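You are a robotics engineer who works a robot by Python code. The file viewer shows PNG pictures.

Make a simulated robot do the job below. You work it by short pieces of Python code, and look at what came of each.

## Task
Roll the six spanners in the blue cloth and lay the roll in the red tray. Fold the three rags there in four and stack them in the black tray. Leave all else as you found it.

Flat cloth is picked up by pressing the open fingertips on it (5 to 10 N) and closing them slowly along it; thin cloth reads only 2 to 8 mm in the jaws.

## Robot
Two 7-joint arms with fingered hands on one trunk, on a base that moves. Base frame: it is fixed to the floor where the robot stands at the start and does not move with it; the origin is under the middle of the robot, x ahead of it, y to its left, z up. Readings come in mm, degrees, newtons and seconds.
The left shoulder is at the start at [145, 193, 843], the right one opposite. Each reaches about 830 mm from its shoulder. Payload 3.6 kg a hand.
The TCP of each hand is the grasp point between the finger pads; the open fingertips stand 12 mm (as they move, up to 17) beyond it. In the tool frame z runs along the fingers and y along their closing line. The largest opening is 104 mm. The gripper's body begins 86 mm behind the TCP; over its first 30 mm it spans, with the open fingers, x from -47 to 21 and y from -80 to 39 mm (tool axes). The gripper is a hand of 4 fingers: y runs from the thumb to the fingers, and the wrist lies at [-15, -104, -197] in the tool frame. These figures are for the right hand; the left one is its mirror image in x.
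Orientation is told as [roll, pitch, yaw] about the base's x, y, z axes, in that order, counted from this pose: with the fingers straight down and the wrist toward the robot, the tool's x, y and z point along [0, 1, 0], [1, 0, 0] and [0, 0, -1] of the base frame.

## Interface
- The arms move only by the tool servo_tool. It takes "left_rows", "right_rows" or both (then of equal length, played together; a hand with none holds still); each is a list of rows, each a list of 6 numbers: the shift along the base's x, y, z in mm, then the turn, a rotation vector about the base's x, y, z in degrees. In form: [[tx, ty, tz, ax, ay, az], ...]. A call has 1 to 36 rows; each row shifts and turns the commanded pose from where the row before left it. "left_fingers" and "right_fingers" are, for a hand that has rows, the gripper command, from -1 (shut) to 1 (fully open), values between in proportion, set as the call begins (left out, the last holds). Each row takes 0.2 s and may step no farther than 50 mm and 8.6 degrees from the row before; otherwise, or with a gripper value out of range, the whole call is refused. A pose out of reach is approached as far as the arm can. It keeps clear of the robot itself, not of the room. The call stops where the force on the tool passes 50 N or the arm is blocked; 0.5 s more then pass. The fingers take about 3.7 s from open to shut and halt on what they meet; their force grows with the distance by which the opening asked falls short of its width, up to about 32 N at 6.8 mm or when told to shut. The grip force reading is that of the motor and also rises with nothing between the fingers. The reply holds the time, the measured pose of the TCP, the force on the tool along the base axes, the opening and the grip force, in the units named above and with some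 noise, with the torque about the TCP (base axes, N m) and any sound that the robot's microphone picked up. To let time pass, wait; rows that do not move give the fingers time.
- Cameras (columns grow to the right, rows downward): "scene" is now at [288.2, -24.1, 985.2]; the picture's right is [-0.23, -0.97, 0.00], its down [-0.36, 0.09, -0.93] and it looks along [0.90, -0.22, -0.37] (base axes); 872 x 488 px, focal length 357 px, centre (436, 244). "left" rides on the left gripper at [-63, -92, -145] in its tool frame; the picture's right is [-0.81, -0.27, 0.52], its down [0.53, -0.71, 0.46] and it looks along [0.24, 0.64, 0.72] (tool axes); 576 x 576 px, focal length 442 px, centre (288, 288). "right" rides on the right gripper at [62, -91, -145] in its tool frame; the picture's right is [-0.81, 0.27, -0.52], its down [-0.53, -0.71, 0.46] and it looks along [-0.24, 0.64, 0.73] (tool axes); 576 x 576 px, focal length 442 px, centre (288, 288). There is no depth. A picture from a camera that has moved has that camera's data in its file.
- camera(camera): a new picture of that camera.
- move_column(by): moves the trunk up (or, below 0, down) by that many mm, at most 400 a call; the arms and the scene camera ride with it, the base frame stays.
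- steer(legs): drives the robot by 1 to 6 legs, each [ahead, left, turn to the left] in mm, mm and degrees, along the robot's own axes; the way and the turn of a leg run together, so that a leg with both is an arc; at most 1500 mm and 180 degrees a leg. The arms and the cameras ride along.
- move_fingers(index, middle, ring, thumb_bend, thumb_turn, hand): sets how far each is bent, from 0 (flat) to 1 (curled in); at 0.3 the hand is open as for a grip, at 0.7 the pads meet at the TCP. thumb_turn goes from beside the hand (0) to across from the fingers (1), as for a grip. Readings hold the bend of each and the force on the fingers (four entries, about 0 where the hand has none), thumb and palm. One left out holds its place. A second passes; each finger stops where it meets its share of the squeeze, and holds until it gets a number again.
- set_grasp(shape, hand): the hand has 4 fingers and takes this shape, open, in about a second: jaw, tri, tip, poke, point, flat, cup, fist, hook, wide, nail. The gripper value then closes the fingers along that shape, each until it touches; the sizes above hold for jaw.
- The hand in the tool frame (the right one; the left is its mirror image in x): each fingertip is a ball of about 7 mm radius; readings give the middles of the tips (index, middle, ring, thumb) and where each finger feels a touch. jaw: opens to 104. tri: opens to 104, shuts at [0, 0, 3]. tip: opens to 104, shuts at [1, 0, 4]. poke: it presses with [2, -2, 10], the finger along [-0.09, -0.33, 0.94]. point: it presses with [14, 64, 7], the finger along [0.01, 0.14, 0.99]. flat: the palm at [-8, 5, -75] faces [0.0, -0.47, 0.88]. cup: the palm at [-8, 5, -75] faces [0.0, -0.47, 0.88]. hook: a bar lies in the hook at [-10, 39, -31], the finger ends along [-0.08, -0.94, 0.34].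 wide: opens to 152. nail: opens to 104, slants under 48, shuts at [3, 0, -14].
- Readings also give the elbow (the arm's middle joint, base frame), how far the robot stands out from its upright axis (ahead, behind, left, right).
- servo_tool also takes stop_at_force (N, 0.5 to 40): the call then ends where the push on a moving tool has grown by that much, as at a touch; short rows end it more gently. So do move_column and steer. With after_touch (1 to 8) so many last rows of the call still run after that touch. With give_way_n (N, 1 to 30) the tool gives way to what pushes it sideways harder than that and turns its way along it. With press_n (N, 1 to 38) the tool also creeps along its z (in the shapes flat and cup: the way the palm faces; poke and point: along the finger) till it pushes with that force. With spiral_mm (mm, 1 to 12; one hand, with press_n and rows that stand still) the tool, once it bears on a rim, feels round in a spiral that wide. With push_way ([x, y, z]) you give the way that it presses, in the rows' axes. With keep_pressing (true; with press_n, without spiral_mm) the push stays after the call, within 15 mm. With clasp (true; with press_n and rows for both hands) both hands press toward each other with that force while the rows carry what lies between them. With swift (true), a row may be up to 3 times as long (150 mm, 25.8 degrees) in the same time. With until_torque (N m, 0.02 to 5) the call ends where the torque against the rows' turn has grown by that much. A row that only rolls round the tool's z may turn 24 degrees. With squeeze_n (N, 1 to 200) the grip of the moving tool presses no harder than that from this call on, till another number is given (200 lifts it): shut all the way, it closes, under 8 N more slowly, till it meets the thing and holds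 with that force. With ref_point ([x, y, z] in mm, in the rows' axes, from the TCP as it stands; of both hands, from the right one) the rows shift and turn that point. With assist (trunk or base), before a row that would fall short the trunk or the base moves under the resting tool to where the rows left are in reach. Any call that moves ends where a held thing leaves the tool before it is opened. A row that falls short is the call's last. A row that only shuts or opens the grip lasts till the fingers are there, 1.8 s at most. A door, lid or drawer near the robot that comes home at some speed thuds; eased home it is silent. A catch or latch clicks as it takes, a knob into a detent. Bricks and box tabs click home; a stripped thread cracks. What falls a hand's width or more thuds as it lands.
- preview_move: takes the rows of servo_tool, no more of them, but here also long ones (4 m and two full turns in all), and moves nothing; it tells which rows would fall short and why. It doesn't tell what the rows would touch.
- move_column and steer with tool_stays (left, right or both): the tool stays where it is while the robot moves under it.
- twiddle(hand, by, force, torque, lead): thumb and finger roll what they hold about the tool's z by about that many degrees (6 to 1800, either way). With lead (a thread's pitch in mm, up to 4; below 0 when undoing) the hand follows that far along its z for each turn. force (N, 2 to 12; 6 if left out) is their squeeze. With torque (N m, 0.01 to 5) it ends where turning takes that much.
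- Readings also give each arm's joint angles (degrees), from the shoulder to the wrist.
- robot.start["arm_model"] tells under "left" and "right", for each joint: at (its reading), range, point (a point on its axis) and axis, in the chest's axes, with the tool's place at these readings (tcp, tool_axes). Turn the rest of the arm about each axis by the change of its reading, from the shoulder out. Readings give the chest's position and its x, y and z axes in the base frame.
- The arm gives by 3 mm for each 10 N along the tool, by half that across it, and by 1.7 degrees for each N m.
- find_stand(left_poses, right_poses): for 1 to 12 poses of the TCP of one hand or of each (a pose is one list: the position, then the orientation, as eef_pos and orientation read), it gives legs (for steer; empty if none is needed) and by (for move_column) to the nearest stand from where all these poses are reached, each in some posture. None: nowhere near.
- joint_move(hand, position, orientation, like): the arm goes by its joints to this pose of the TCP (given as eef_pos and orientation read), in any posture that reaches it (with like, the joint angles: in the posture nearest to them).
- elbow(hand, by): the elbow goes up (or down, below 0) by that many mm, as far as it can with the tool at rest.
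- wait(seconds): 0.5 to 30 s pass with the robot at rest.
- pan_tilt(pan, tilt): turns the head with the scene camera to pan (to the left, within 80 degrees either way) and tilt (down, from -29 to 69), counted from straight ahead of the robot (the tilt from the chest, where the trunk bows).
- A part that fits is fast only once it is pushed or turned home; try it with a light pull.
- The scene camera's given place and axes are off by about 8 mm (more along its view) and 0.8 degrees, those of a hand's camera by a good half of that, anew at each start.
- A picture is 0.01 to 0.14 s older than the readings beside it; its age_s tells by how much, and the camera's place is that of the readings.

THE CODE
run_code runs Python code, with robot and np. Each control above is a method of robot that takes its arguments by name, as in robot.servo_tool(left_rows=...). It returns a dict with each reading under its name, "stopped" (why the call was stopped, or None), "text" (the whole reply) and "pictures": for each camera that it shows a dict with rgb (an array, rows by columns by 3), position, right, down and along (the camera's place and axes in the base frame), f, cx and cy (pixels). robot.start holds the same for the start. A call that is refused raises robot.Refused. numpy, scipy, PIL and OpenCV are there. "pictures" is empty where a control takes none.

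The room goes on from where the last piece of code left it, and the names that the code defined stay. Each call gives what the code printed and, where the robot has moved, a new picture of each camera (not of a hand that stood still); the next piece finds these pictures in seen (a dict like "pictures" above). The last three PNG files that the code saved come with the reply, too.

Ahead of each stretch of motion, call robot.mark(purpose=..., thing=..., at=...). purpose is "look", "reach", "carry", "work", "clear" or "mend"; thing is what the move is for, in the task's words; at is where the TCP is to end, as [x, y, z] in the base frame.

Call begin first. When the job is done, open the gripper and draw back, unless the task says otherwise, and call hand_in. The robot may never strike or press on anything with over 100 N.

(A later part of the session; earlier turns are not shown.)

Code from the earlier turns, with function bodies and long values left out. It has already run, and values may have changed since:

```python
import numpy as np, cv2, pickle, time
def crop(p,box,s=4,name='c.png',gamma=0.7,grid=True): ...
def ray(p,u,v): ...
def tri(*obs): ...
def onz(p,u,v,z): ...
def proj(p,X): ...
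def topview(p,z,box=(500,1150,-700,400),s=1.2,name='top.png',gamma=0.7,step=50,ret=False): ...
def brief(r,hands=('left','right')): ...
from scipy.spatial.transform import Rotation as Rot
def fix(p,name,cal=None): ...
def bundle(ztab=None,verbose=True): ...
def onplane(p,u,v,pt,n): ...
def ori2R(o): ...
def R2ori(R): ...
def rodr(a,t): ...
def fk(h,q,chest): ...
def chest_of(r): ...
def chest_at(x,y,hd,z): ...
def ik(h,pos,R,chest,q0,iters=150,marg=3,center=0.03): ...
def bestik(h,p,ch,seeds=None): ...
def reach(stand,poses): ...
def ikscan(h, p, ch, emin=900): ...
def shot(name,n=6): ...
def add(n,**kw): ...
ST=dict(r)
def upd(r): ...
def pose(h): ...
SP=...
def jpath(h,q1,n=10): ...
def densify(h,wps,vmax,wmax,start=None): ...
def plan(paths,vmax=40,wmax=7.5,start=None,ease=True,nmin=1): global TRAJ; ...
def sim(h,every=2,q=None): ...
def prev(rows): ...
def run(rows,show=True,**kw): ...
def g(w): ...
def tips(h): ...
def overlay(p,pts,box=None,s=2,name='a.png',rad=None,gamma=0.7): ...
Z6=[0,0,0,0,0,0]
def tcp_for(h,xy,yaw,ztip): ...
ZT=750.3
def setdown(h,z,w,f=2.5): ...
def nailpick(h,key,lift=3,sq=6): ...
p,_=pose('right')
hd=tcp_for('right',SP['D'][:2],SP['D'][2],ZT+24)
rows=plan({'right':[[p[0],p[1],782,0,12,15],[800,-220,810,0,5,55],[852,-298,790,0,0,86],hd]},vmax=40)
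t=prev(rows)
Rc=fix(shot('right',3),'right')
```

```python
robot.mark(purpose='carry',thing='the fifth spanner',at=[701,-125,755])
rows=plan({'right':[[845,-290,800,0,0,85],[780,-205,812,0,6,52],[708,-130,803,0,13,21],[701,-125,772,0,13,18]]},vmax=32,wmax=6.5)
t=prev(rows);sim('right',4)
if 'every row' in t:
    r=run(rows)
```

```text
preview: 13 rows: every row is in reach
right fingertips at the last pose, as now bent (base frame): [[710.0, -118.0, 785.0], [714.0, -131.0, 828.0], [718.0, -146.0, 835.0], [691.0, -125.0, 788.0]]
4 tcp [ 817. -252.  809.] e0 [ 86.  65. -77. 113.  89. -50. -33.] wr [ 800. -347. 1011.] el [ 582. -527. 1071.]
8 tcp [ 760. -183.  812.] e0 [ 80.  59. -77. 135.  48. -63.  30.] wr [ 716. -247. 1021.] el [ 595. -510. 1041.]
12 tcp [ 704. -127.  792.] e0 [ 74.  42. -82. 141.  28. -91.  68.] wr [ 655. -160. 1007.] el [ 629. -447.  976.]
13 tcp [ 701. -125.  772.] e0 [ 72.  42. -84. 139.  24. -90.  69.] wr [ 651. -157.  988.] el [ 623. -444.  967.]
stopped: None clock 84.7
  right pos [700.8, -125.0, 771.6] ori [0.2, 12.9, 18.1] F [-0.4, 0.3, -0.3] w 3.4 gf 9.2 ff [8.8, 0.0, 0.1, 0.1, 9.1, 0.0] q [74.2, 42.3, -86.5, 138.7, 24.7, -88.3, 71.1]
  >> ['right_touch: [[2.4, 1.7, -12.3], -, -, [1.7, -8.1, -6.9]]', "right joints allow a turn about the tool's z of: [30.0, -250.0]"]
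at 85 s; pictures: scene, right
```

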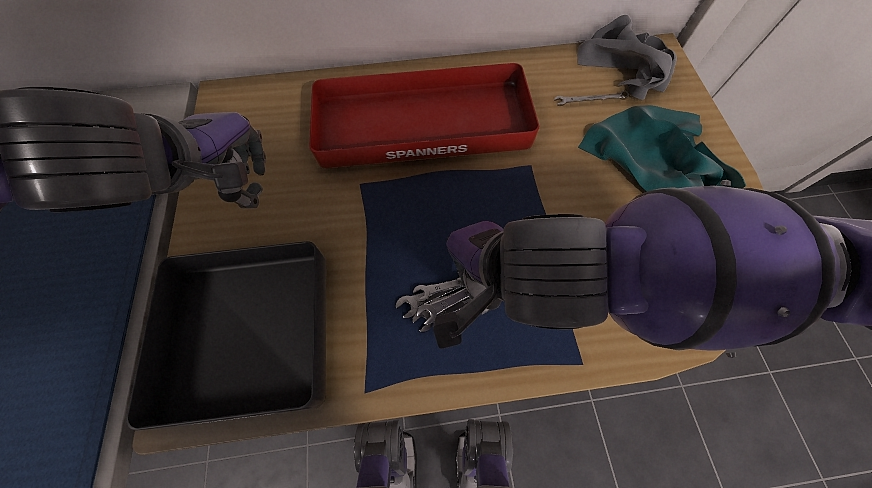

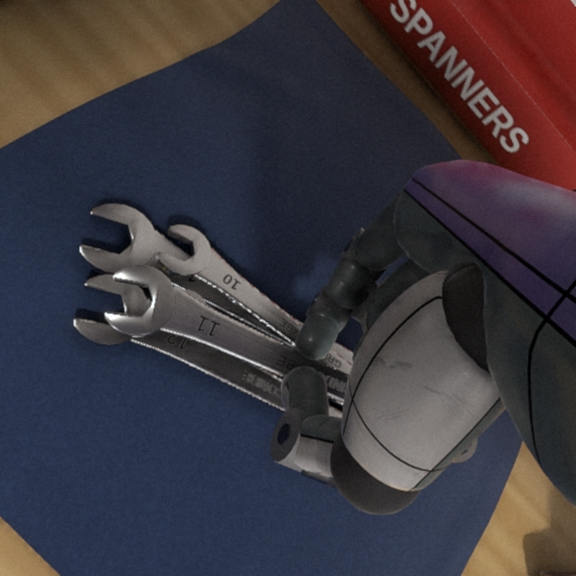

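```python
r=setdown('right',755.5,16,f=2)
SP['F']=(1039.0,-367,1.5,8)
robot.mark(purpose='reach',thing='the sixth spanner',at=[1039,-370,770])
p,_=pose('right');hf=tcp_for('right',SP['F'][:2],SP['F'][2],ZT+26)
rows=plan({'right':[[p[0]+2,p[1],782,0,13,18],[860,-250,825,0,6,10],[1020,-360,805,0,0,2],hf]},vmax=42)
t=prev(rows);sim('right',4)
if 'every row' in t: r=run(rows,right_fingers=g(19))
topview(fix(shot('right',3),'right'),754,box=(990,1090,-450,-280),s=5,name='b.png',step=10);
topview(fix(shot('scene',3),'scene'),760,box=(640,790,-230,-0),s=5,name='c.png',step=10);
```

```text
stopped: stopped in row 4 (right hand): the force on the tool changed by as much as was asked; the commanded pose now lies on the row's line, as far along as the tool got clock 86.2
  right pos [701.0, -124.5, 757.9] ori [0.2, 12.8, 18.1] F [-0.3, 0.2, 1.3] w 3.4 gf 8.8 ff [10.9, 0.1, 0.0, 0.0, 9.6, 0.1] q [72.7, 42.3, -87.3, 136.9, 22.6, -86.3, 70.6]
  >> ['right_touch: [[3.2, 5.1, -12.1], -, -, [1.0, -8.1, -7.0]]', "right joints allow a turn about the tool's z of: [30.0, -250.0]", "stopped in row 4 (right hand): the force on the tool changed by as much as was asked; the commanded pose now lies on the row's line, as far along as the tool got"]
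stopped: None clock 87.8
  right pos [700.8, -125.4, 759.0] ori [0.2, 12.7, 18.2] F [-1.6, 0.1, 3.6] w 18.9 gf 0.0 ff [3.5, 0.1, 0.0, 0.1, 0.1, 0.1] q [72.8, 42.5, -87.2, 137.1, 22.6, -86.3, 70.6]
  >> ['left_mean force: [-0.53, 0.32, 0.36]', 'right_mean force: [-0.74, 0.37, 1.75]', 'right_touch: [[4.4, 20.6, -8.3], -, -, -]', "right joints allow a turn about the tool's z of: [30.0, -250.0]"]
preview: 14 rows: every row is in reach
right fingertips at the last pose, as now bent (base frame): [[1056.0, -366.0, 781.0], [1036.0, -378.0, 815.0], [1033.0, -395.0, 823.0], [1023.0, -367.0, 782.0]]
4 tcp [ 764. -172.  814.] e0 [ 81.  51. -79. 137.  35. -83.  67.] wr [ 699. -204. 1026.] el [ 624. -483. 1022.]
8 tcp [ 894. -275.  824.] e0 [ 87.  59. -73. 115.  46. -64.  49.] wr [ 810. -302. 1030.] el [ 609. -509. 1058.]
12 tcp [1013. -356.  807.] e0 [ 89.  50. -71.  83.  53. -51.  32.] wr [ 911. -375. 1005.] el [ 645. -481. 1049.]
14 tcp [1039. -370.  769.] e0 [ 88.  44. -71.  69.  55. -44.  26.] wr [ 935. -387.  966.] el [ 662. -457. 1032.]
stopped: None clock 91.0
  right pos [1039.4, -369.8, 767.5] ori [0.2, 0.3, 1.5] F [-0.2, -0.1, 0.0] w 20.2 gf 0.0 ff [0.1, 0.0, 0.0, 0.1, 0.0, 0.1] q [87.5, 44.0, -70.2, 68.6, 55.0, -44.6, 25.7]
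  >> ["right joints allow a turn about the tool's z of: [90.0, -50.0]"]
at 91 s; pictures: scene, right, b.png, c.png
```

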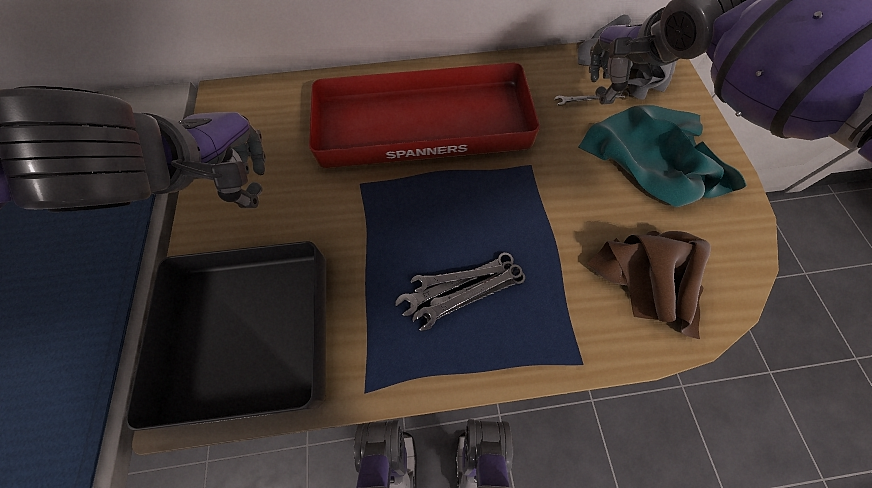

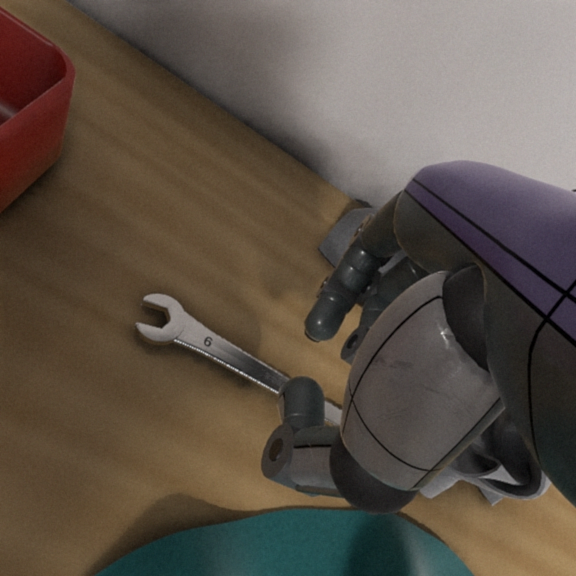

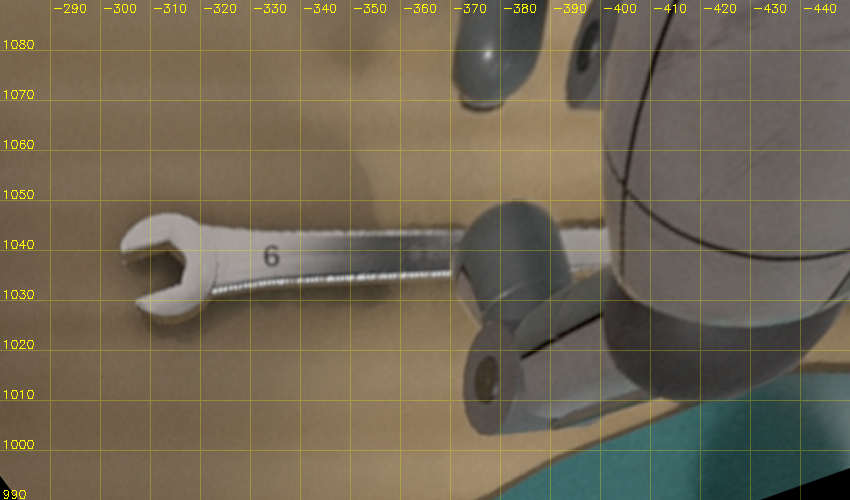

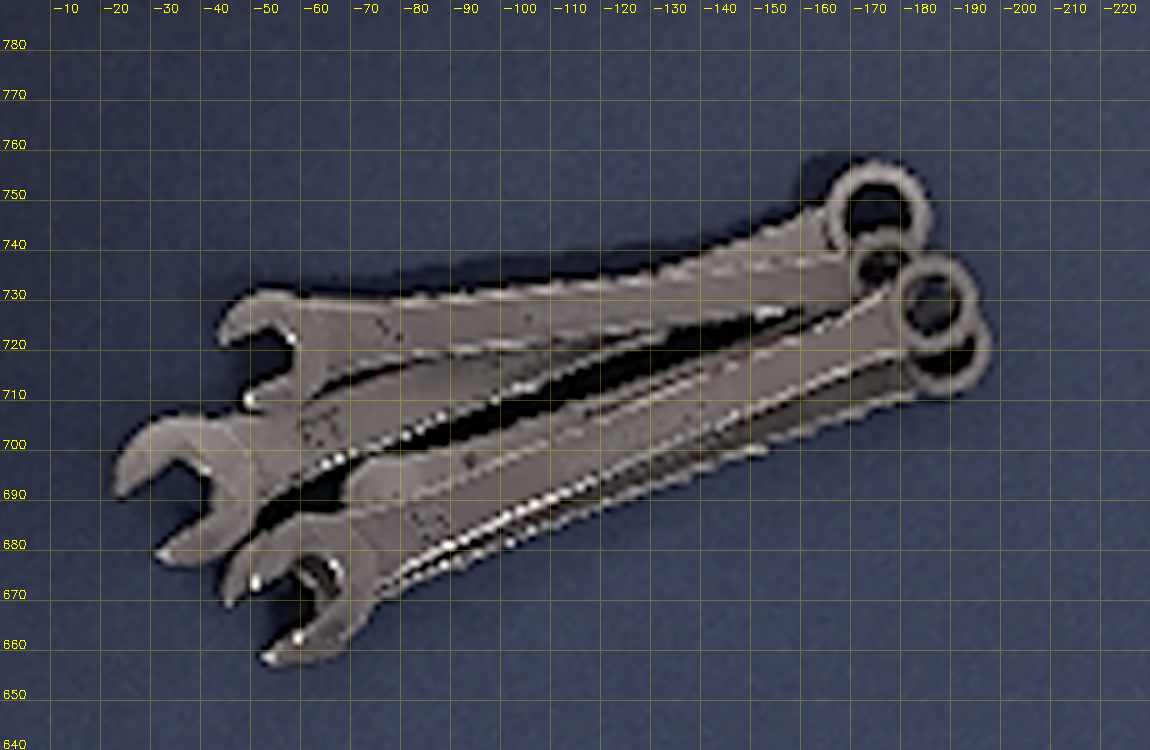

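```python
SP['F']=(1039.4,-366.5,1.5,8)
r=nailpick('right','F',sq=8)
if r['right_width']>1.5 and r['right_grasp_force']>4 and not r['stopped']:
    robot.mark(purpose='carry',thing='the sixth spanner',at=[714,-118,760])
    rows=plan({'right':[[1020,-360,810,0,0,2],[870,-260,828,0,6,10],[724,-124,806,0,13,18],[714,-117,776,0,13,18]]},vmax=36,wmax=6.5)
    t=prev(rows)
    if 'every row' in t: r=run(rows)
```

```text
stopped: None clock 92.3
  right pos [1039.1, -367.8, 745.1] ori [0.0, -0.2, 1.5] F [0.1, 0.0, -0.1] w 20.2 gf 0.0 ff [0.1, 0.0, 0.0, 0.0, 0.0, 0.1] q [85.4, 42.5, -70.2, 66.1, 53.2, -41.5, 26.0]
  >> ["right joints allow a turn about the tool's z of: [90.0, -50.0]"]
stopped: None clock 93.5
  right pos [1039.5, -368.3, 742.3] ori [0.0, -0.3, 1.5] F [0.3, 0.1, 1.5] w 19.7 gf 0.0 ff [1.1, 0.0, 0.1, 0.1, 0.3, 0.0] q [85.1, 42.2, -70.2, 65.5, 53.2, -41.0, 25.8]
  >> ['left_mean force: [-0.49, 0.1, 0.36]', 'right_mean force: [0.04, -0.03, 0.64]', 'right_touch: [[6.2, 12.3, -6.7], -, -, [2.9, -16.8, -7.5]]', "right joints allow a turn about the tool's z of: [90.0, -40.0]"]
[3.2, 16.7, -14.2] [2.9, -16.6, -15.0]
stopped: None clock 95.2
  right pos [1040.0, -367.9, 742.2] ori [0.1, -0.4, 1.5] F [1.2, -0.1, 3.1] w 6.3 gf 5.3 ff [6.2, 0.0, 0.1, 0.0, 3.2, 0.1] q [85.1, 42.1, -70.1, 65.4, 53.2, -40.9, 25.8]
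  >> ['left_mean force: [-0.49, 0.12, 0.33]', 'right_mean force: [1.09, 0.01, 3.08]', 'right_touch: [[3.7, 7.2, -9.4], -, -, [1.8, -5.5, -11.6]]', "right joints allow a turn about the tool's z of: [90.0, -40.0]"]
[3.7, 8.9, -14.0] [1.5, -10.7, -16.2]
stopped: None clock 96.2
  right pos [1039.7, -368.0, 765.3] ori [0.0, -0.3, 1.5] F [-0.1, 0.1, -0.5] w 4.4 gf 6.7 ff [5.2, 0.1, 0.1, 0.1, 7.3, 0.0] q [86.5, 43.8, -69.3, 69.0, 53.4, -44.2, 26.4]
  >> ['right_touch: [[2.7, 2.3, -10.2], -, -, [3.1, -7.9, -9.0]]', "right joints allow a turn about the tool's z of: [90.0, -50.0]"]
[4.4, 7.9, -14.7] [3.0, -12.5, -15.0]
preview: 14 rows: every row is in reach
right fingertips at the last pose, as now bent (base frame): [[723.0, -110.0, 788.0], [725.0, -122.0, 832.0], [730.0, -138.0, 839.0], [705.0, -117.0, 793.0]]
stopped: None clock 99.5
  right pos [713.1, -117.2, 775.2] ori [-0.3, 13.4, 17.5] F [-0.4, 0.5, -0.1] w 4.0 gf 5.1 ff [4.1, 0.1, 0.0, 0.0, 7.6, 0.0] q [74.5, 39.6, -84.1, 136.5, 26.8, -90.3, 69.9]
  >> ['right_touch: [[2.2, 2.3, -10.2], -, -, [2.2, -7.2, -9.1]]', "right joints allow a turn about the tool's z of: [30.0, -250.0]"]
at 99 s; pictures: scene, right
```

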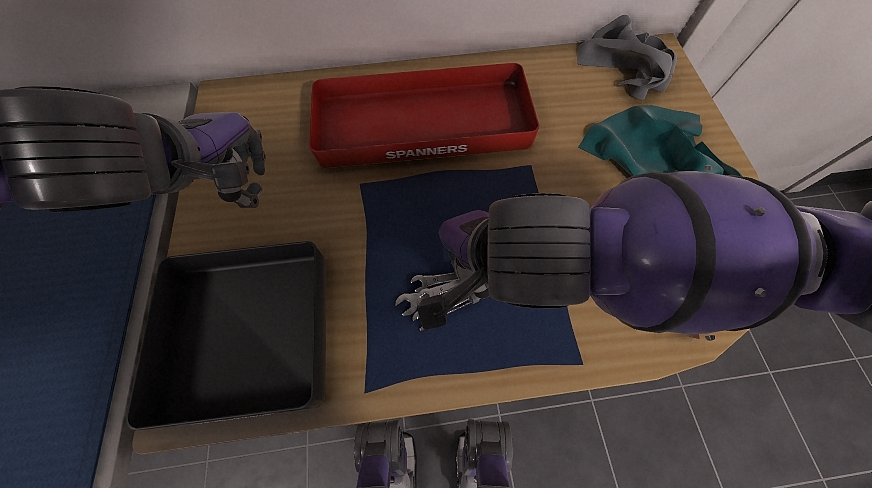

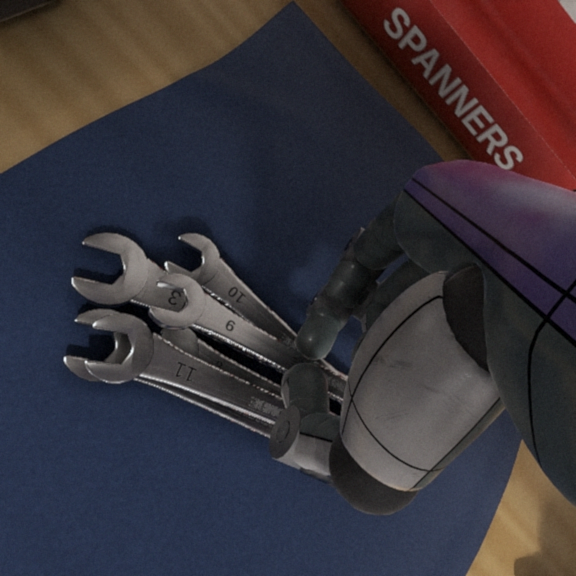

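```python
r=setdown('right',761,14,f=2)
p,_=pose('right')
robot.mark(purpose='clear',thing='the spanners on the cloth',at=[790,-290,840])
rows=plan({'right':[[p[0]+2,p[1],790,0,13,18],[760,-210,830,0,8,10],[795,-290,845,0,0,4]]},vmax=42)
t=prev(rows)
if 'every row' in t: r=run(rows)
topview(fix(shot('scene',4),'scene'),760,box=(570,920,-280,50),s=3.5,name='c.png',step=20);
def wpos(x,dy): return [x+(-dy)*0.063,-116+dy]
for st in [(300,-143,3.6,1260),(330,-141,3.6,1260),(280,-144,3.6,1220),(330,-141,3.6,1300)]:
    ch=chest_at(*st);o=[]
    for x,dy,pt,z in [(620,-90,0,760),(620,-90,-20,760),(728,-70,-30,790),(728,-70,0,765),(760,-70,50,780),(770,-70,85,800),(860,-70,-30,790),(860,-70,50,780),(1005,40,-20,800)]:
        b=ikscan('right',wpos(x,dy)+[z,0,pt,3.6],ch);o.append(f'{x}/{pt}:e{b[2]:.0f}/m{b[4]:.0f}/z{b[3][3][2]:.0f}')
    print(st,' '.join(o))
```

```text
stopped: None clock 100.6
  right pos [713.2, -117.8, 761.3] ori [-0.3, 13.4, 17.5] F [-0.4, 0.3, 0.1] w 4.0 gf 5.3 ff [4.0, 0.1, 0.1, 0.1, 7.3, 0.1] q [73.0, 39.9, -84.9, 134.8, 24.9, -88.1, 69.4]
  >> ['right_touch: [[2.8, 3.2, -10.2], -, -, [3.5, -7.5, -9.3]]', "right joints allow a turn about the tool's z of: [30.0, -240.0]"]
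stopped: None clock 102.0
  right pos [713.2, -117.5, 761.8] ori [-0.3, 13.4, 17.5] F [-0.4, 0.2, 0.3] w 14.5 gf 0.0 ff [0.0, 0.1, 0.0, 0.0, 0.0, 0.1] q [73.1, 39.8, -84.9, 134.8, 24.9, -88.2, 69.5]
  >> ['left_mean force: [-0.56, 0.2, 0.11]', 'right_mean force: [-0.43, 0.31, 0.29]', "right joints allow a turn about the tool's z of: [30.0, -240.0]"]
preview: 7 rows: every row is in reach
right fingertips at the last pose, as now bent (base frame): [[810.0, -286.0, 858.0], [792.0, -299.0, 893.0], [790.0, -315.0, 901.0], [780.0, -288.0, 860.0]]
stopped: None clock 104.0
  right pos [794.9, -290.1, 844.8] ori [0.1, 0.0, 4.3] F [0.0, 0.0, -0.1] w 14.5 gf 0.1 ff [0.0, 0.1, 0.0, 0.1, 0.0, 0.0] q [75.4, 75.5, -69.5, 139.5, 32.8, -65.0, 65.7]
  >> ["right joints allow a turn about the tool's z of: [100.0, -230.0]"]
(300, -143, 3.6, 1260) 620/0:e0/m24/z970 620/-20:e0/m29/z977 728/-30:e0/m38/z959 728/0:e0/m39/z978 760/50:e0/m29/z1077 770/85:e70/m3/z1110 860/-30:e0/m47/z985 860/50:e38/m18/z1125 1005/-20:e8/m9/z1108
(330, -141, 3.6, 1260) 620/0:e0/m21/z974 620/-20:e0/m27/z983 728/-30:e0/m34/z962 728/0:e0/m34/z967 760/50:e0/m28/z1066 770/85:e52/m3/z1103 860/-30:e0/m49/z982 860/50:e20/m18/z1121 1005/-20:e0/m21/z1077
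(280, -144, 3.6, 1220) 620/0:e0/m18/z936 620/-20:e0/m21/z931 728/-30:e0/m31/z923 728/0:e0/m34/z946 760/50:e0/m30/z1074 770/85:e65/m3/z1088 860/-30:e0/m49/z956 860/50:e34/m18/z1104 1005/-20:e0/m15/z1067
(330, -141, 3.6, 1300) 620/0:e0/m30/z1007 620/-20:e0/m21/z1029 728/-30:e0/m45/z996 728/0:e0/m44/z1000 760/50:e0/m33/z1097 770/85:e69/m18/z1134 860/-30:e0/m45/z1014 860/50:e38/m18/z1145 1005/-20:e13/m7/z1129
at 104 s; pictures: scene, right, c.png
```

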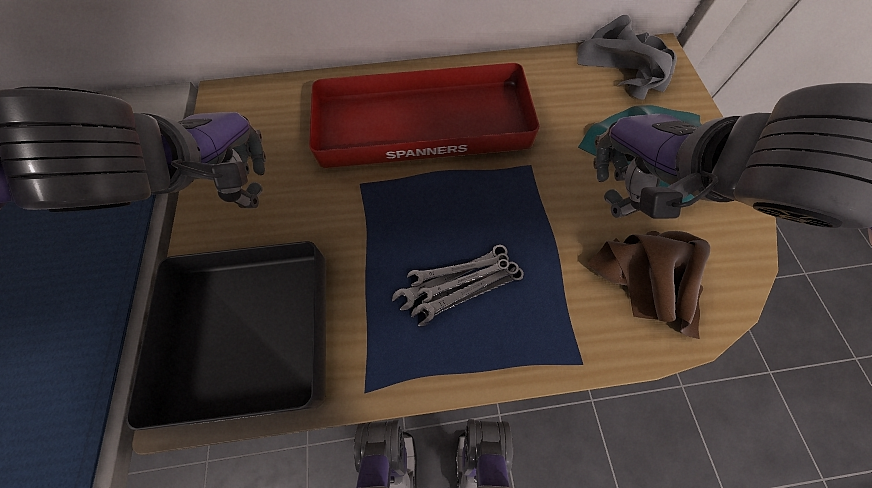

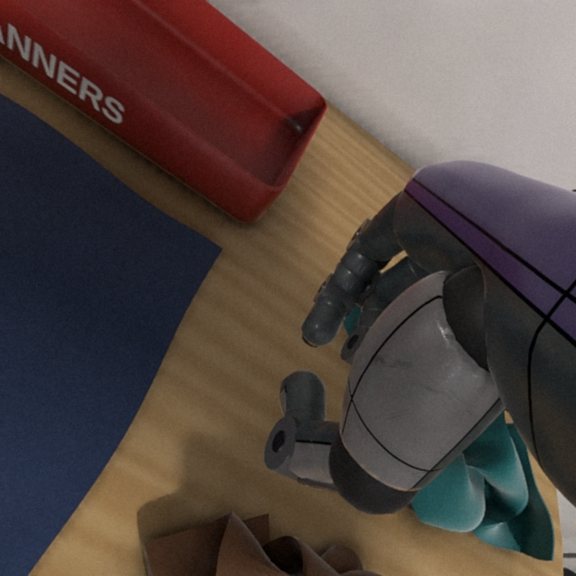

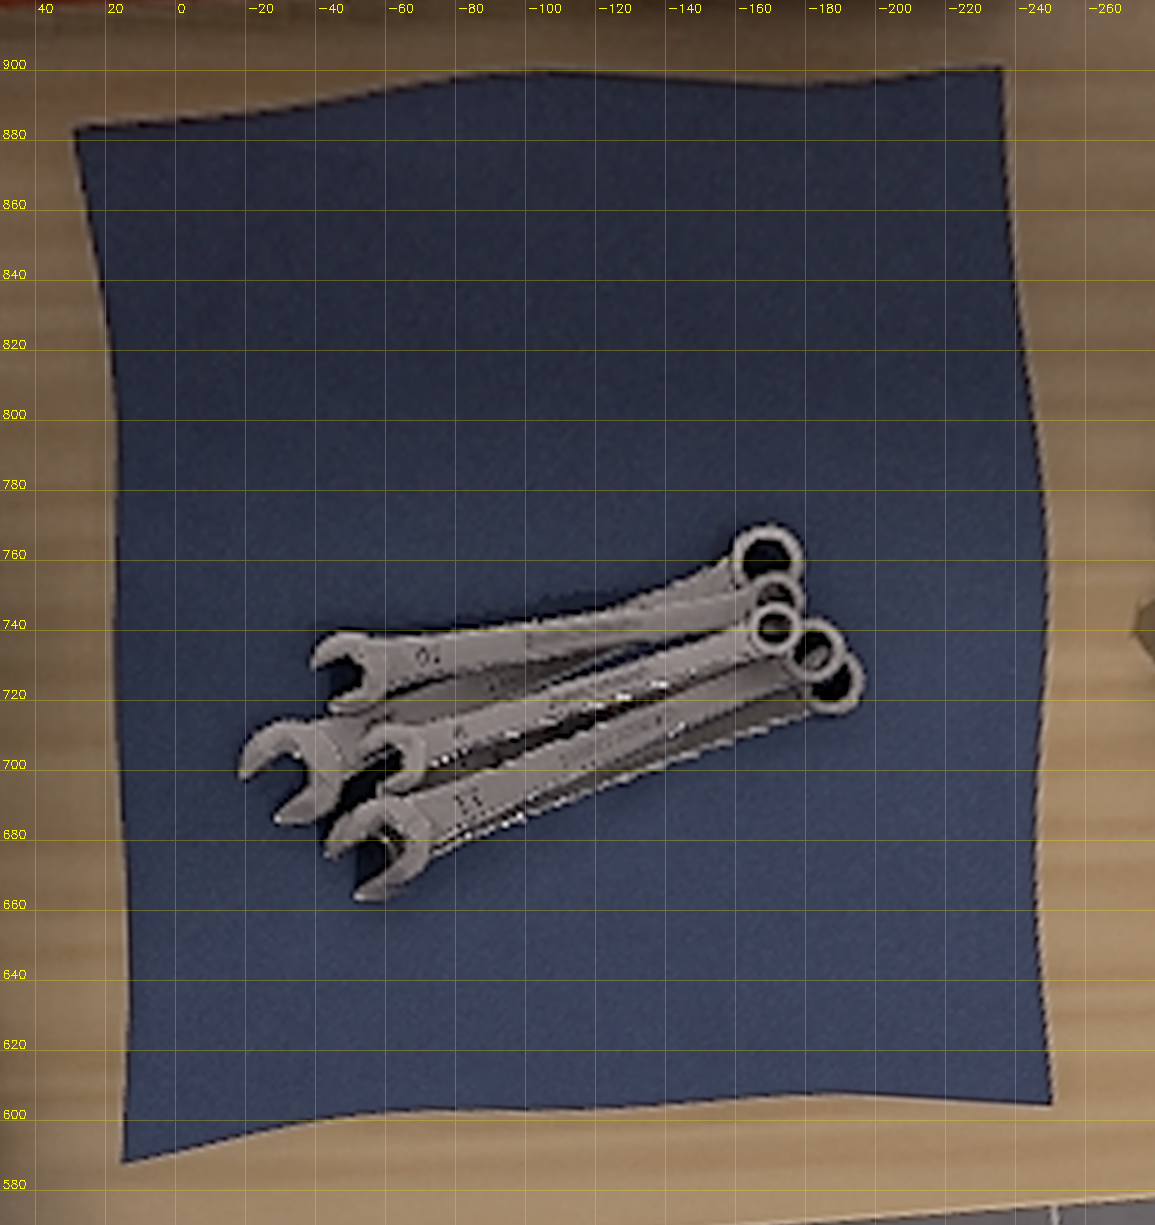

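```python
def legto(x,y,hd):
    c,Rc=chest_of(ST);h0=np.degrees(np.arctan2(Rc[1,0],Rc[0,0]))
    k=(c[2]-857.5)/(1160.2-857.5);cx=131+k*(56.2-131)
    b=np.array(ST['robot x, y, heading'][:2]);
    dh=hd-h0;a=np.radians(h0+dh/2);d=np.array([x,y])-b
    sc=1 if abs(dh)<1e-3 else np.radians(dh/2)/np.sin(np.radians(dh/2))
    return [float(round(sc*(d[0]*np.cos(a)+d[1]*np.sin(a)))),float(round(sc*(-d[0]*np.sin(a)+d[1]*np.cos(a)))),float(round(dh,1))]
robot.mark(purpose='reach',thing='the near edge of the blue cloth',at=[630,-210,790])
r=upd(robot.move_column(by=58))
leg=legto(332,-141,3.6);print(leg)
r=upd(robot.steer(legs=[leg]));brief(r);print(r['robot x, y, heading'],r['chest position'],r['chest axes'])
upd(robot.set_grasp(shape='jaw',hand='left'));upd(robot.set_grasp(shape='jaw',hand='right'))
S6=shot('scene',4);topview(fix(S6,'scene'),751,box=(570,920,-280,50),s=3,name='c.png',step=20);
```

```text
[-63.0, -87.0, 6.6]
stopped: None clock 107.1
  left pos [751.3, 103.2, 893.3] ori [0.1, 0.3, 6.7] F [-0.3, 0.3, -0.2] w 14.9 gf 0.1 ff [0.0, 0.0, 0.0, 0.0, 0.0, 0.0] q [66.0, 66.0, -63.1, 132.5, 30.3, -74.6, 70.2]
  right pos [756.8, -329.1, 903.0] ori [0.3, -0.2, 11.0] F [-0.1, 0.3, -0.2] w 14.5 gf 0.0 ff [0.0, 0.0, 0.1, 0.0, 0.1, 0.0] q [46.1, 68.2, -41.2, 136.7, 34.0, -69.9, 55.0]
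[337.6, -138.6, 3.8] [376.1, -137.3, 1220.7] [[0.911, 0.06, -0.4079], [-0.0656, 0.9978, 0.0003], [0.4071, 0.0265, 0.913]]
at 109 s; pictures: scene, right, left, c.png
```

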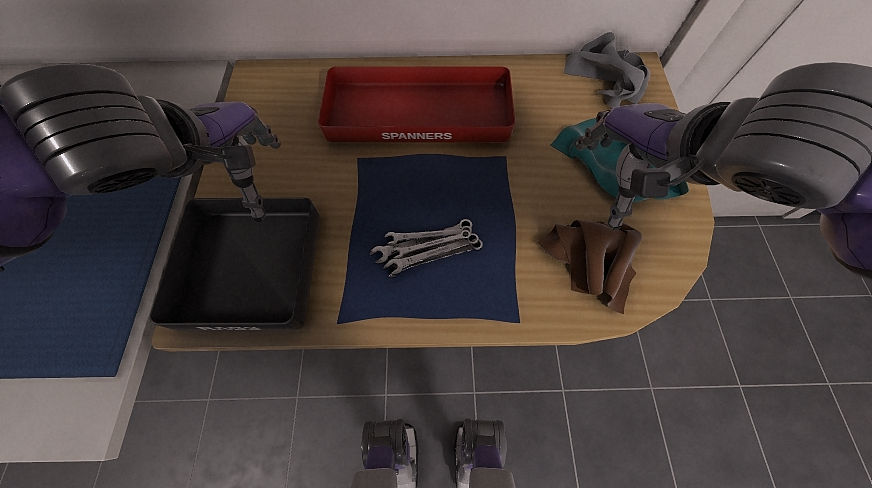

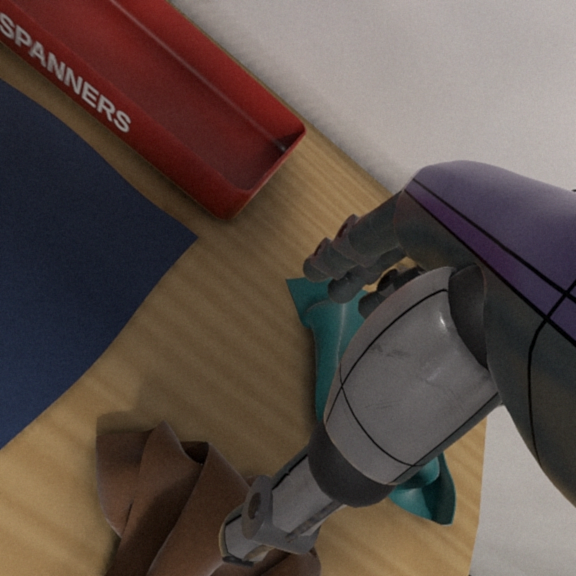

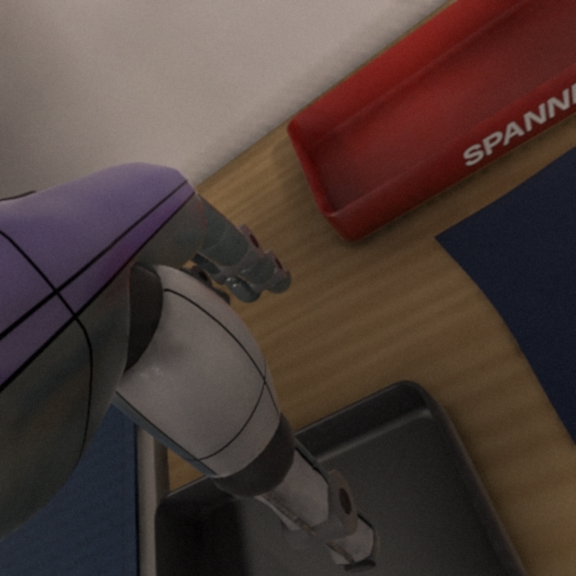

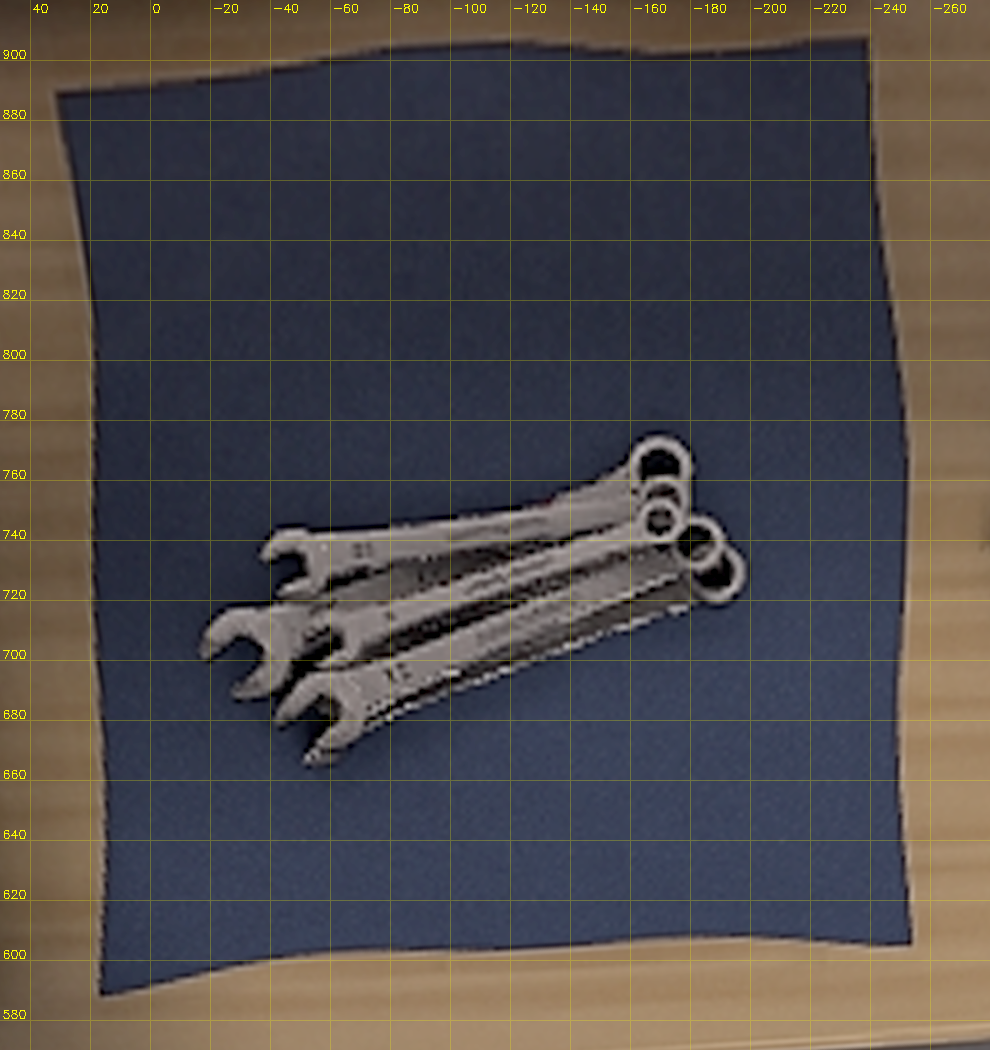

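```python
robot.mark(purpose='reach',thing='the spanners on the cloth',at=[719,-102,771])
rows=plan({'right':[[735,-170,850,0,0,15],[720,-104,805,0,0,17],[719,-102,772,0,0,17]]},vmax=40)
t=prev(rows);sim('right',4)
if 'every row' in t: r=run(rows,right_fingers=g(76))
print(r['right_fingertips'],tips('right').round(1))
```

```text
preview: 8 rows: every row is in reach
right fingertips at the last pose, as now bent (base frame): [[774.0, -79.0, 769.0], [779.0, -95.0, 768.0], [784.0, -111.0, 772.0], [662.0, -119.0, 771.0]]
4 tcp [ 739. -194.  861.] e0 [ 52.  40. -57. 132.  15. -87.  57.] wr [ 642. -235. 1058.] el [ 551. -502.  995.]
8 tcp [ 719. -102.  772.] e0 [ 49.  25. -69. 115.  -0. -80.  61.] wr [ 624. -147.  969.] el [ 546. -425.  949.]
stopped: None clock 111.2
  right pos [718.0, -101.9, 772.3] ori [-0.1, 0.2, 16.7] F [0.0, 0.1, 0.2] w 75.8 gf 0.0 ff [0.1, 0.1, 0.0, 0.0, 0.0, 0.0] q [47.4, 24.0, -68.1, 114.9, -0.7, -80.9, 59.4]
  >> ["right joints allow a turn about the tool's z of: [80.0, -240.0]"]
[[5.7, 45.1, 4.7], [-11.0, 45.9, 4.7], [-29.0, 45.8, 0.1], [-0.4, -45.8, 2.8]] [[ 759.5  -83.5  767.4]
 [ 765.1  -99.3  767.5]
 [ 770.2 -116.5  772.1]
 [ 674.2 -115.5  769.7]]
at 111 s; pictures: scene, right
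```

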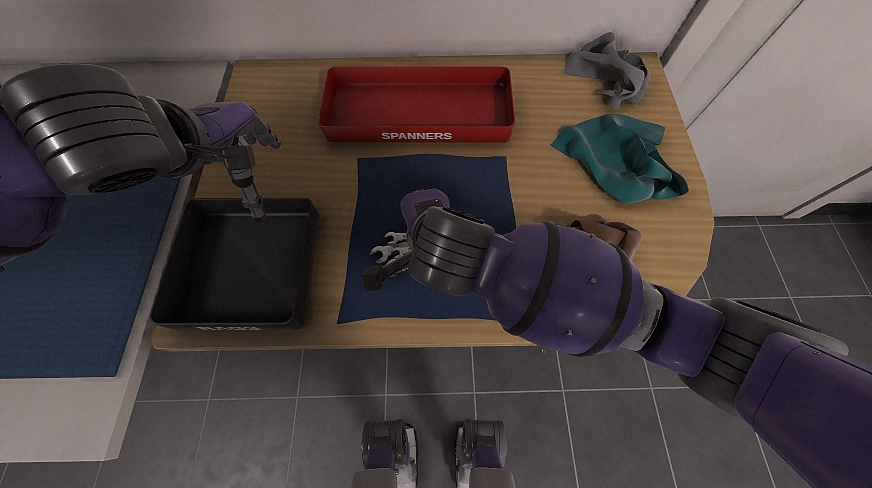

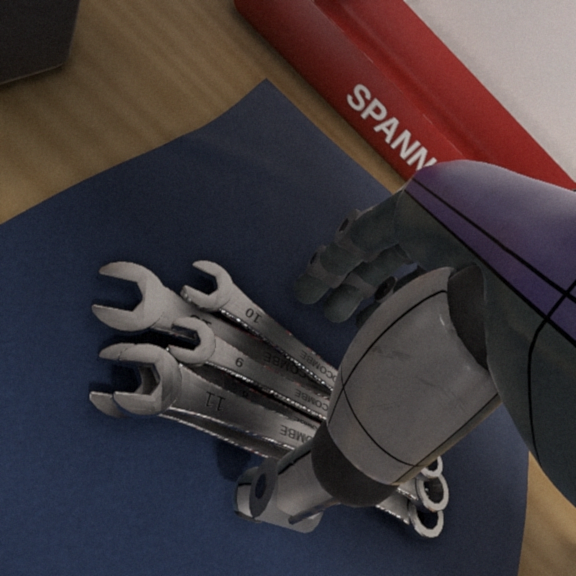

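```python
robot.mark(purpose='work',thing='the spanners on the cloth',at=[718,-105,765])
r=run(plan({'right':[[719,-102,765,0,-1,17]]},vmax=5),stop_at_force=3)
r=run({'right_rows':[Z6]*8},right_fingers=-1,squeeze_n=6)
print(r['right_fingertips'],tips('right').round(1))
```

```text
stopped: None clock 112.1
  right pos [719.9, -102.2, 764.3] ori [0.1, -0.9, 17.2] F [-0.3, -0.1, -0.1] w 75.8 gf 0.1 ff [0.0, 0.0, 0.0, 0.1, 0.0, 0.1] q [46.6, 24.6, -68.5, 113.8, -2.2, -78.1, 59.8]
  >> ["right joints allow a turn about the tool's z of: [80.0, -240.0]"]
stopped: None clock 118.6
  right pos [719.9, -101.9, 764.9] ori [0.1, -1.0, 17.2] F [0.2, 0.3, 0.7] w 34.6 gf 5.8 ff [3.7, 2.8, 0.7, 0.0, 6.2, 0.0] q [46.6, 24.5, -68.5, 113.9, -2.2, -78.1, 59.8]
  >> ['left_mean force: [-0.56, 0.44, 0.1]', 'right_mean force: [0.02, 0.13, 0.52]', 'right_touch: [[7.2, 17.0, 4.5], [-11.0, 14.9, 6.9], [-26.5, 11.8, 2.6], [0.4, -26.8, 3.1]]', "right joints allow a turn about the tool's z of: [80.0, -240.0]"]
[[5.8, 22.5, 4.6], [-10.5, 18.5, 3.9], [-28.3, 17.3, 0.2], [0.8, -32.7, 4.1]] [[ 739.7  -89.7  760.7]
 [ 740.7 -106.4  761.3]
 [ 744.8 -123.8  765. ]
 [ 688.5 -110.8  760.2]]
at 119 s; pictures: scene, right
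```

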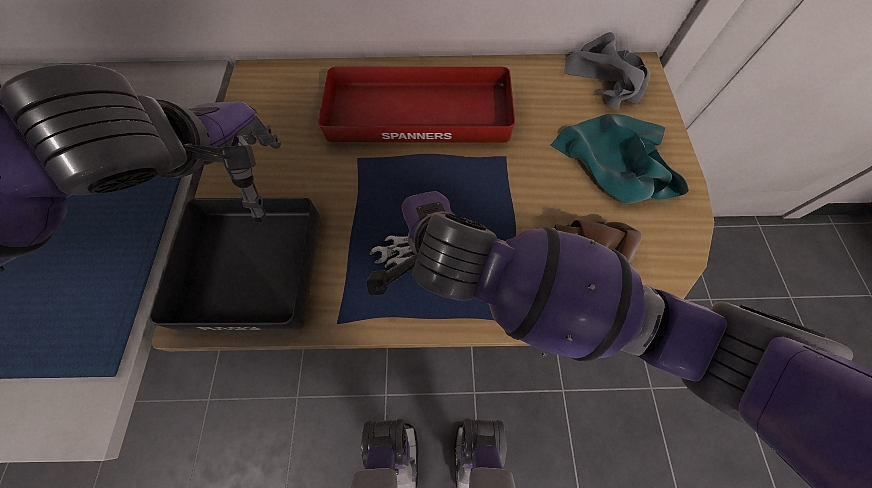

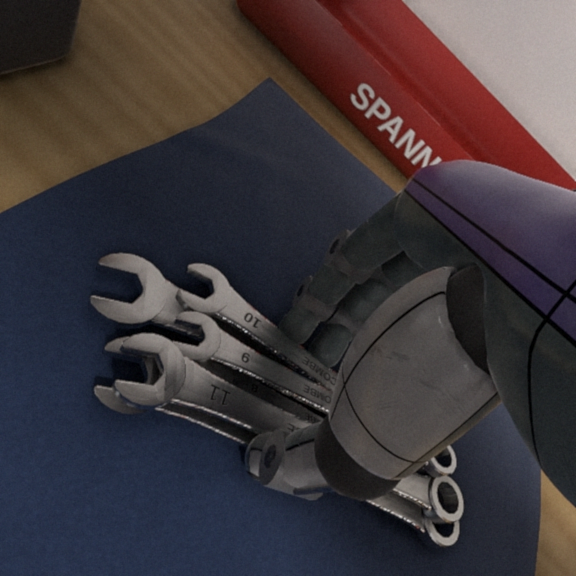

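```python
robot.mark(purpose='work',thing='the spanners on the cloth',at=[719,-110,766])
r=run(plan({'right':[[719,-110,766,0,-1,0.5]]},vmax=5,wmax=3),stop_at_force=6)
print(r['right_fingertips'])
topview(fix(shot('right',3),'right'),760,box=(640,800,-230,10),s=4,name='c.png',step=10);
```

```text
stopped: None clock 120.6
  right pos [718.7, -109.8, 766.0] ori [0.0, -1.0, 0.6] F [0.0, -0.2, -1.2] w 34.4 gf 5.9 ff [3.8, 1.6, 0.4, 0.1, 5.8, 0.1] q [42.4, 19.2, -65.5, 112.7, -11.0, -89.2, 69.5]
  >> ['right_touch: [[6.5, 17.3, 3.9], [-10.4, 13.3, 3.6], [-26.6, 12.2, 2.8], [1.2, -26.2, 3.5]]', "right joints allow a turn about the tool's z of: [70.0, -260.0]"]
[[5.8, 22.5, 4.6], [-10.5, 18.5, 3.9], [-28.3, 17.3, 0.2], [0.8, -32.7, 4.1]]
at 121 s; pictures: scene, right, c.png
```

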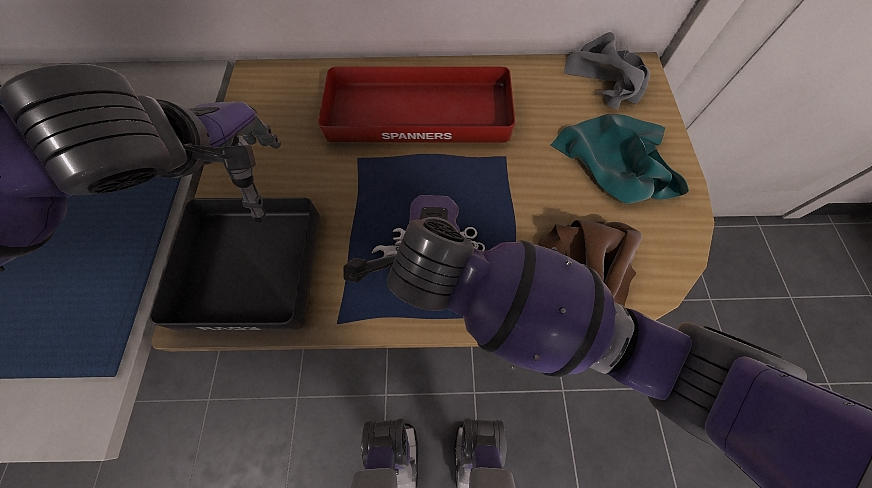

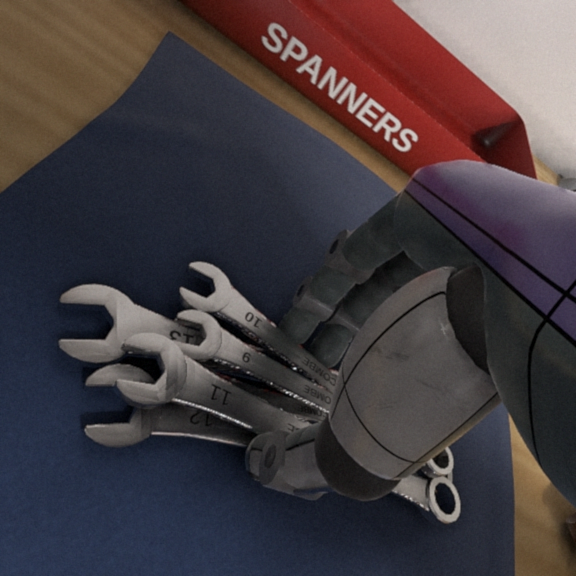

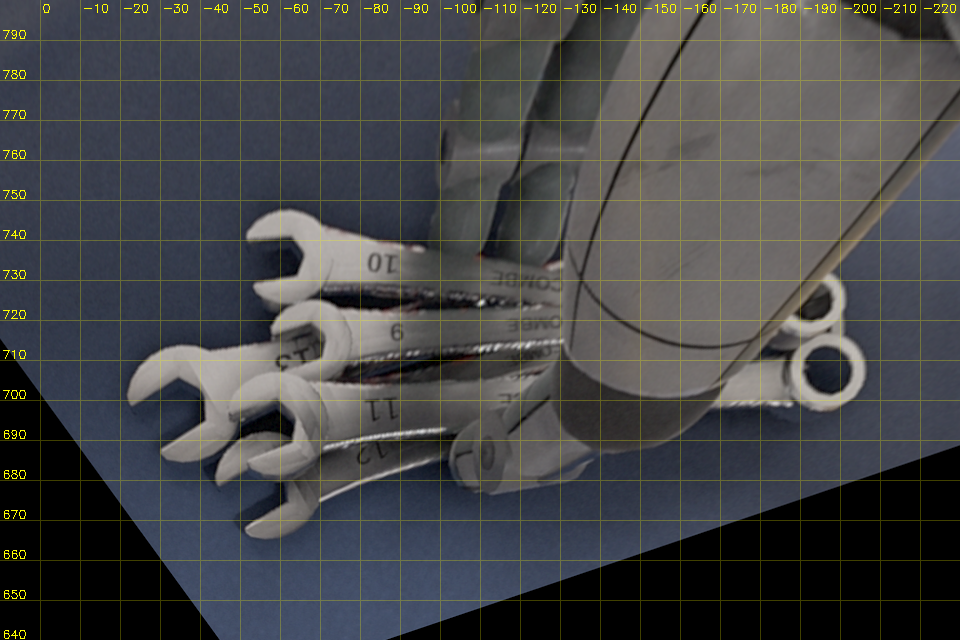

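```python
Sc=fix(shot('scene',4),'scene');topview(Sc,758,box=(640,800,-230,10),s=4,name='c.png',step=10);
def O(roll,pitch,yaw,toe=0,tilt=0,h='right'):
    # hand toed in and tilted outward, then pitched about the roll's axis (yaw = direction of the work)
    sg=1 if h=='right' else -1
    R=Rot.from_euler('z',yaw,degrees=True)*Rot.from_euler('y',pitch,degrees=True)*Rot.from_euler('x',sg*tilt+roll,degrees=True)*Rot.from_euler('z',sg*toe,degrees=True)
    return list(R.as_euler('xyz',degrees=True))
print(ori2R(O(0,0,0,0,10,'right'))[:,2])
for toe,tilt in ((0,0),(12,0),(12,5),(15,8),(20,5),(8,12)):
    rows=plan({'right':[[719,-115,795]+O(0,0,3.6),[724,-178,790]+O(0,0,3.6,toe,tilt),[724,-178,766]+O(0,0,3.6,toe,tilt)],
               'left':[[740,80,860]+O(0,0,3.6,toe,tilt,'left'),[708,-56,800]+O(0,0,3.6,toe,tilt,'left'),[708,-56,766]+O(0,0,3.6,toe,tilt,'left')]})
    print(toe,tilt,robot.preview_move(**rows)['text'].split('\n')[0])
```

```text
[ 0.          0.17364818 -0.98480775]
0 0 every row is in reach
12 0 every row is in reach
12 5 every row is in reach
15 8 every row is in reach
20 5 every row is in reach
8 12 every row is in reach
at 125 s; pictures: scene, c.png
```

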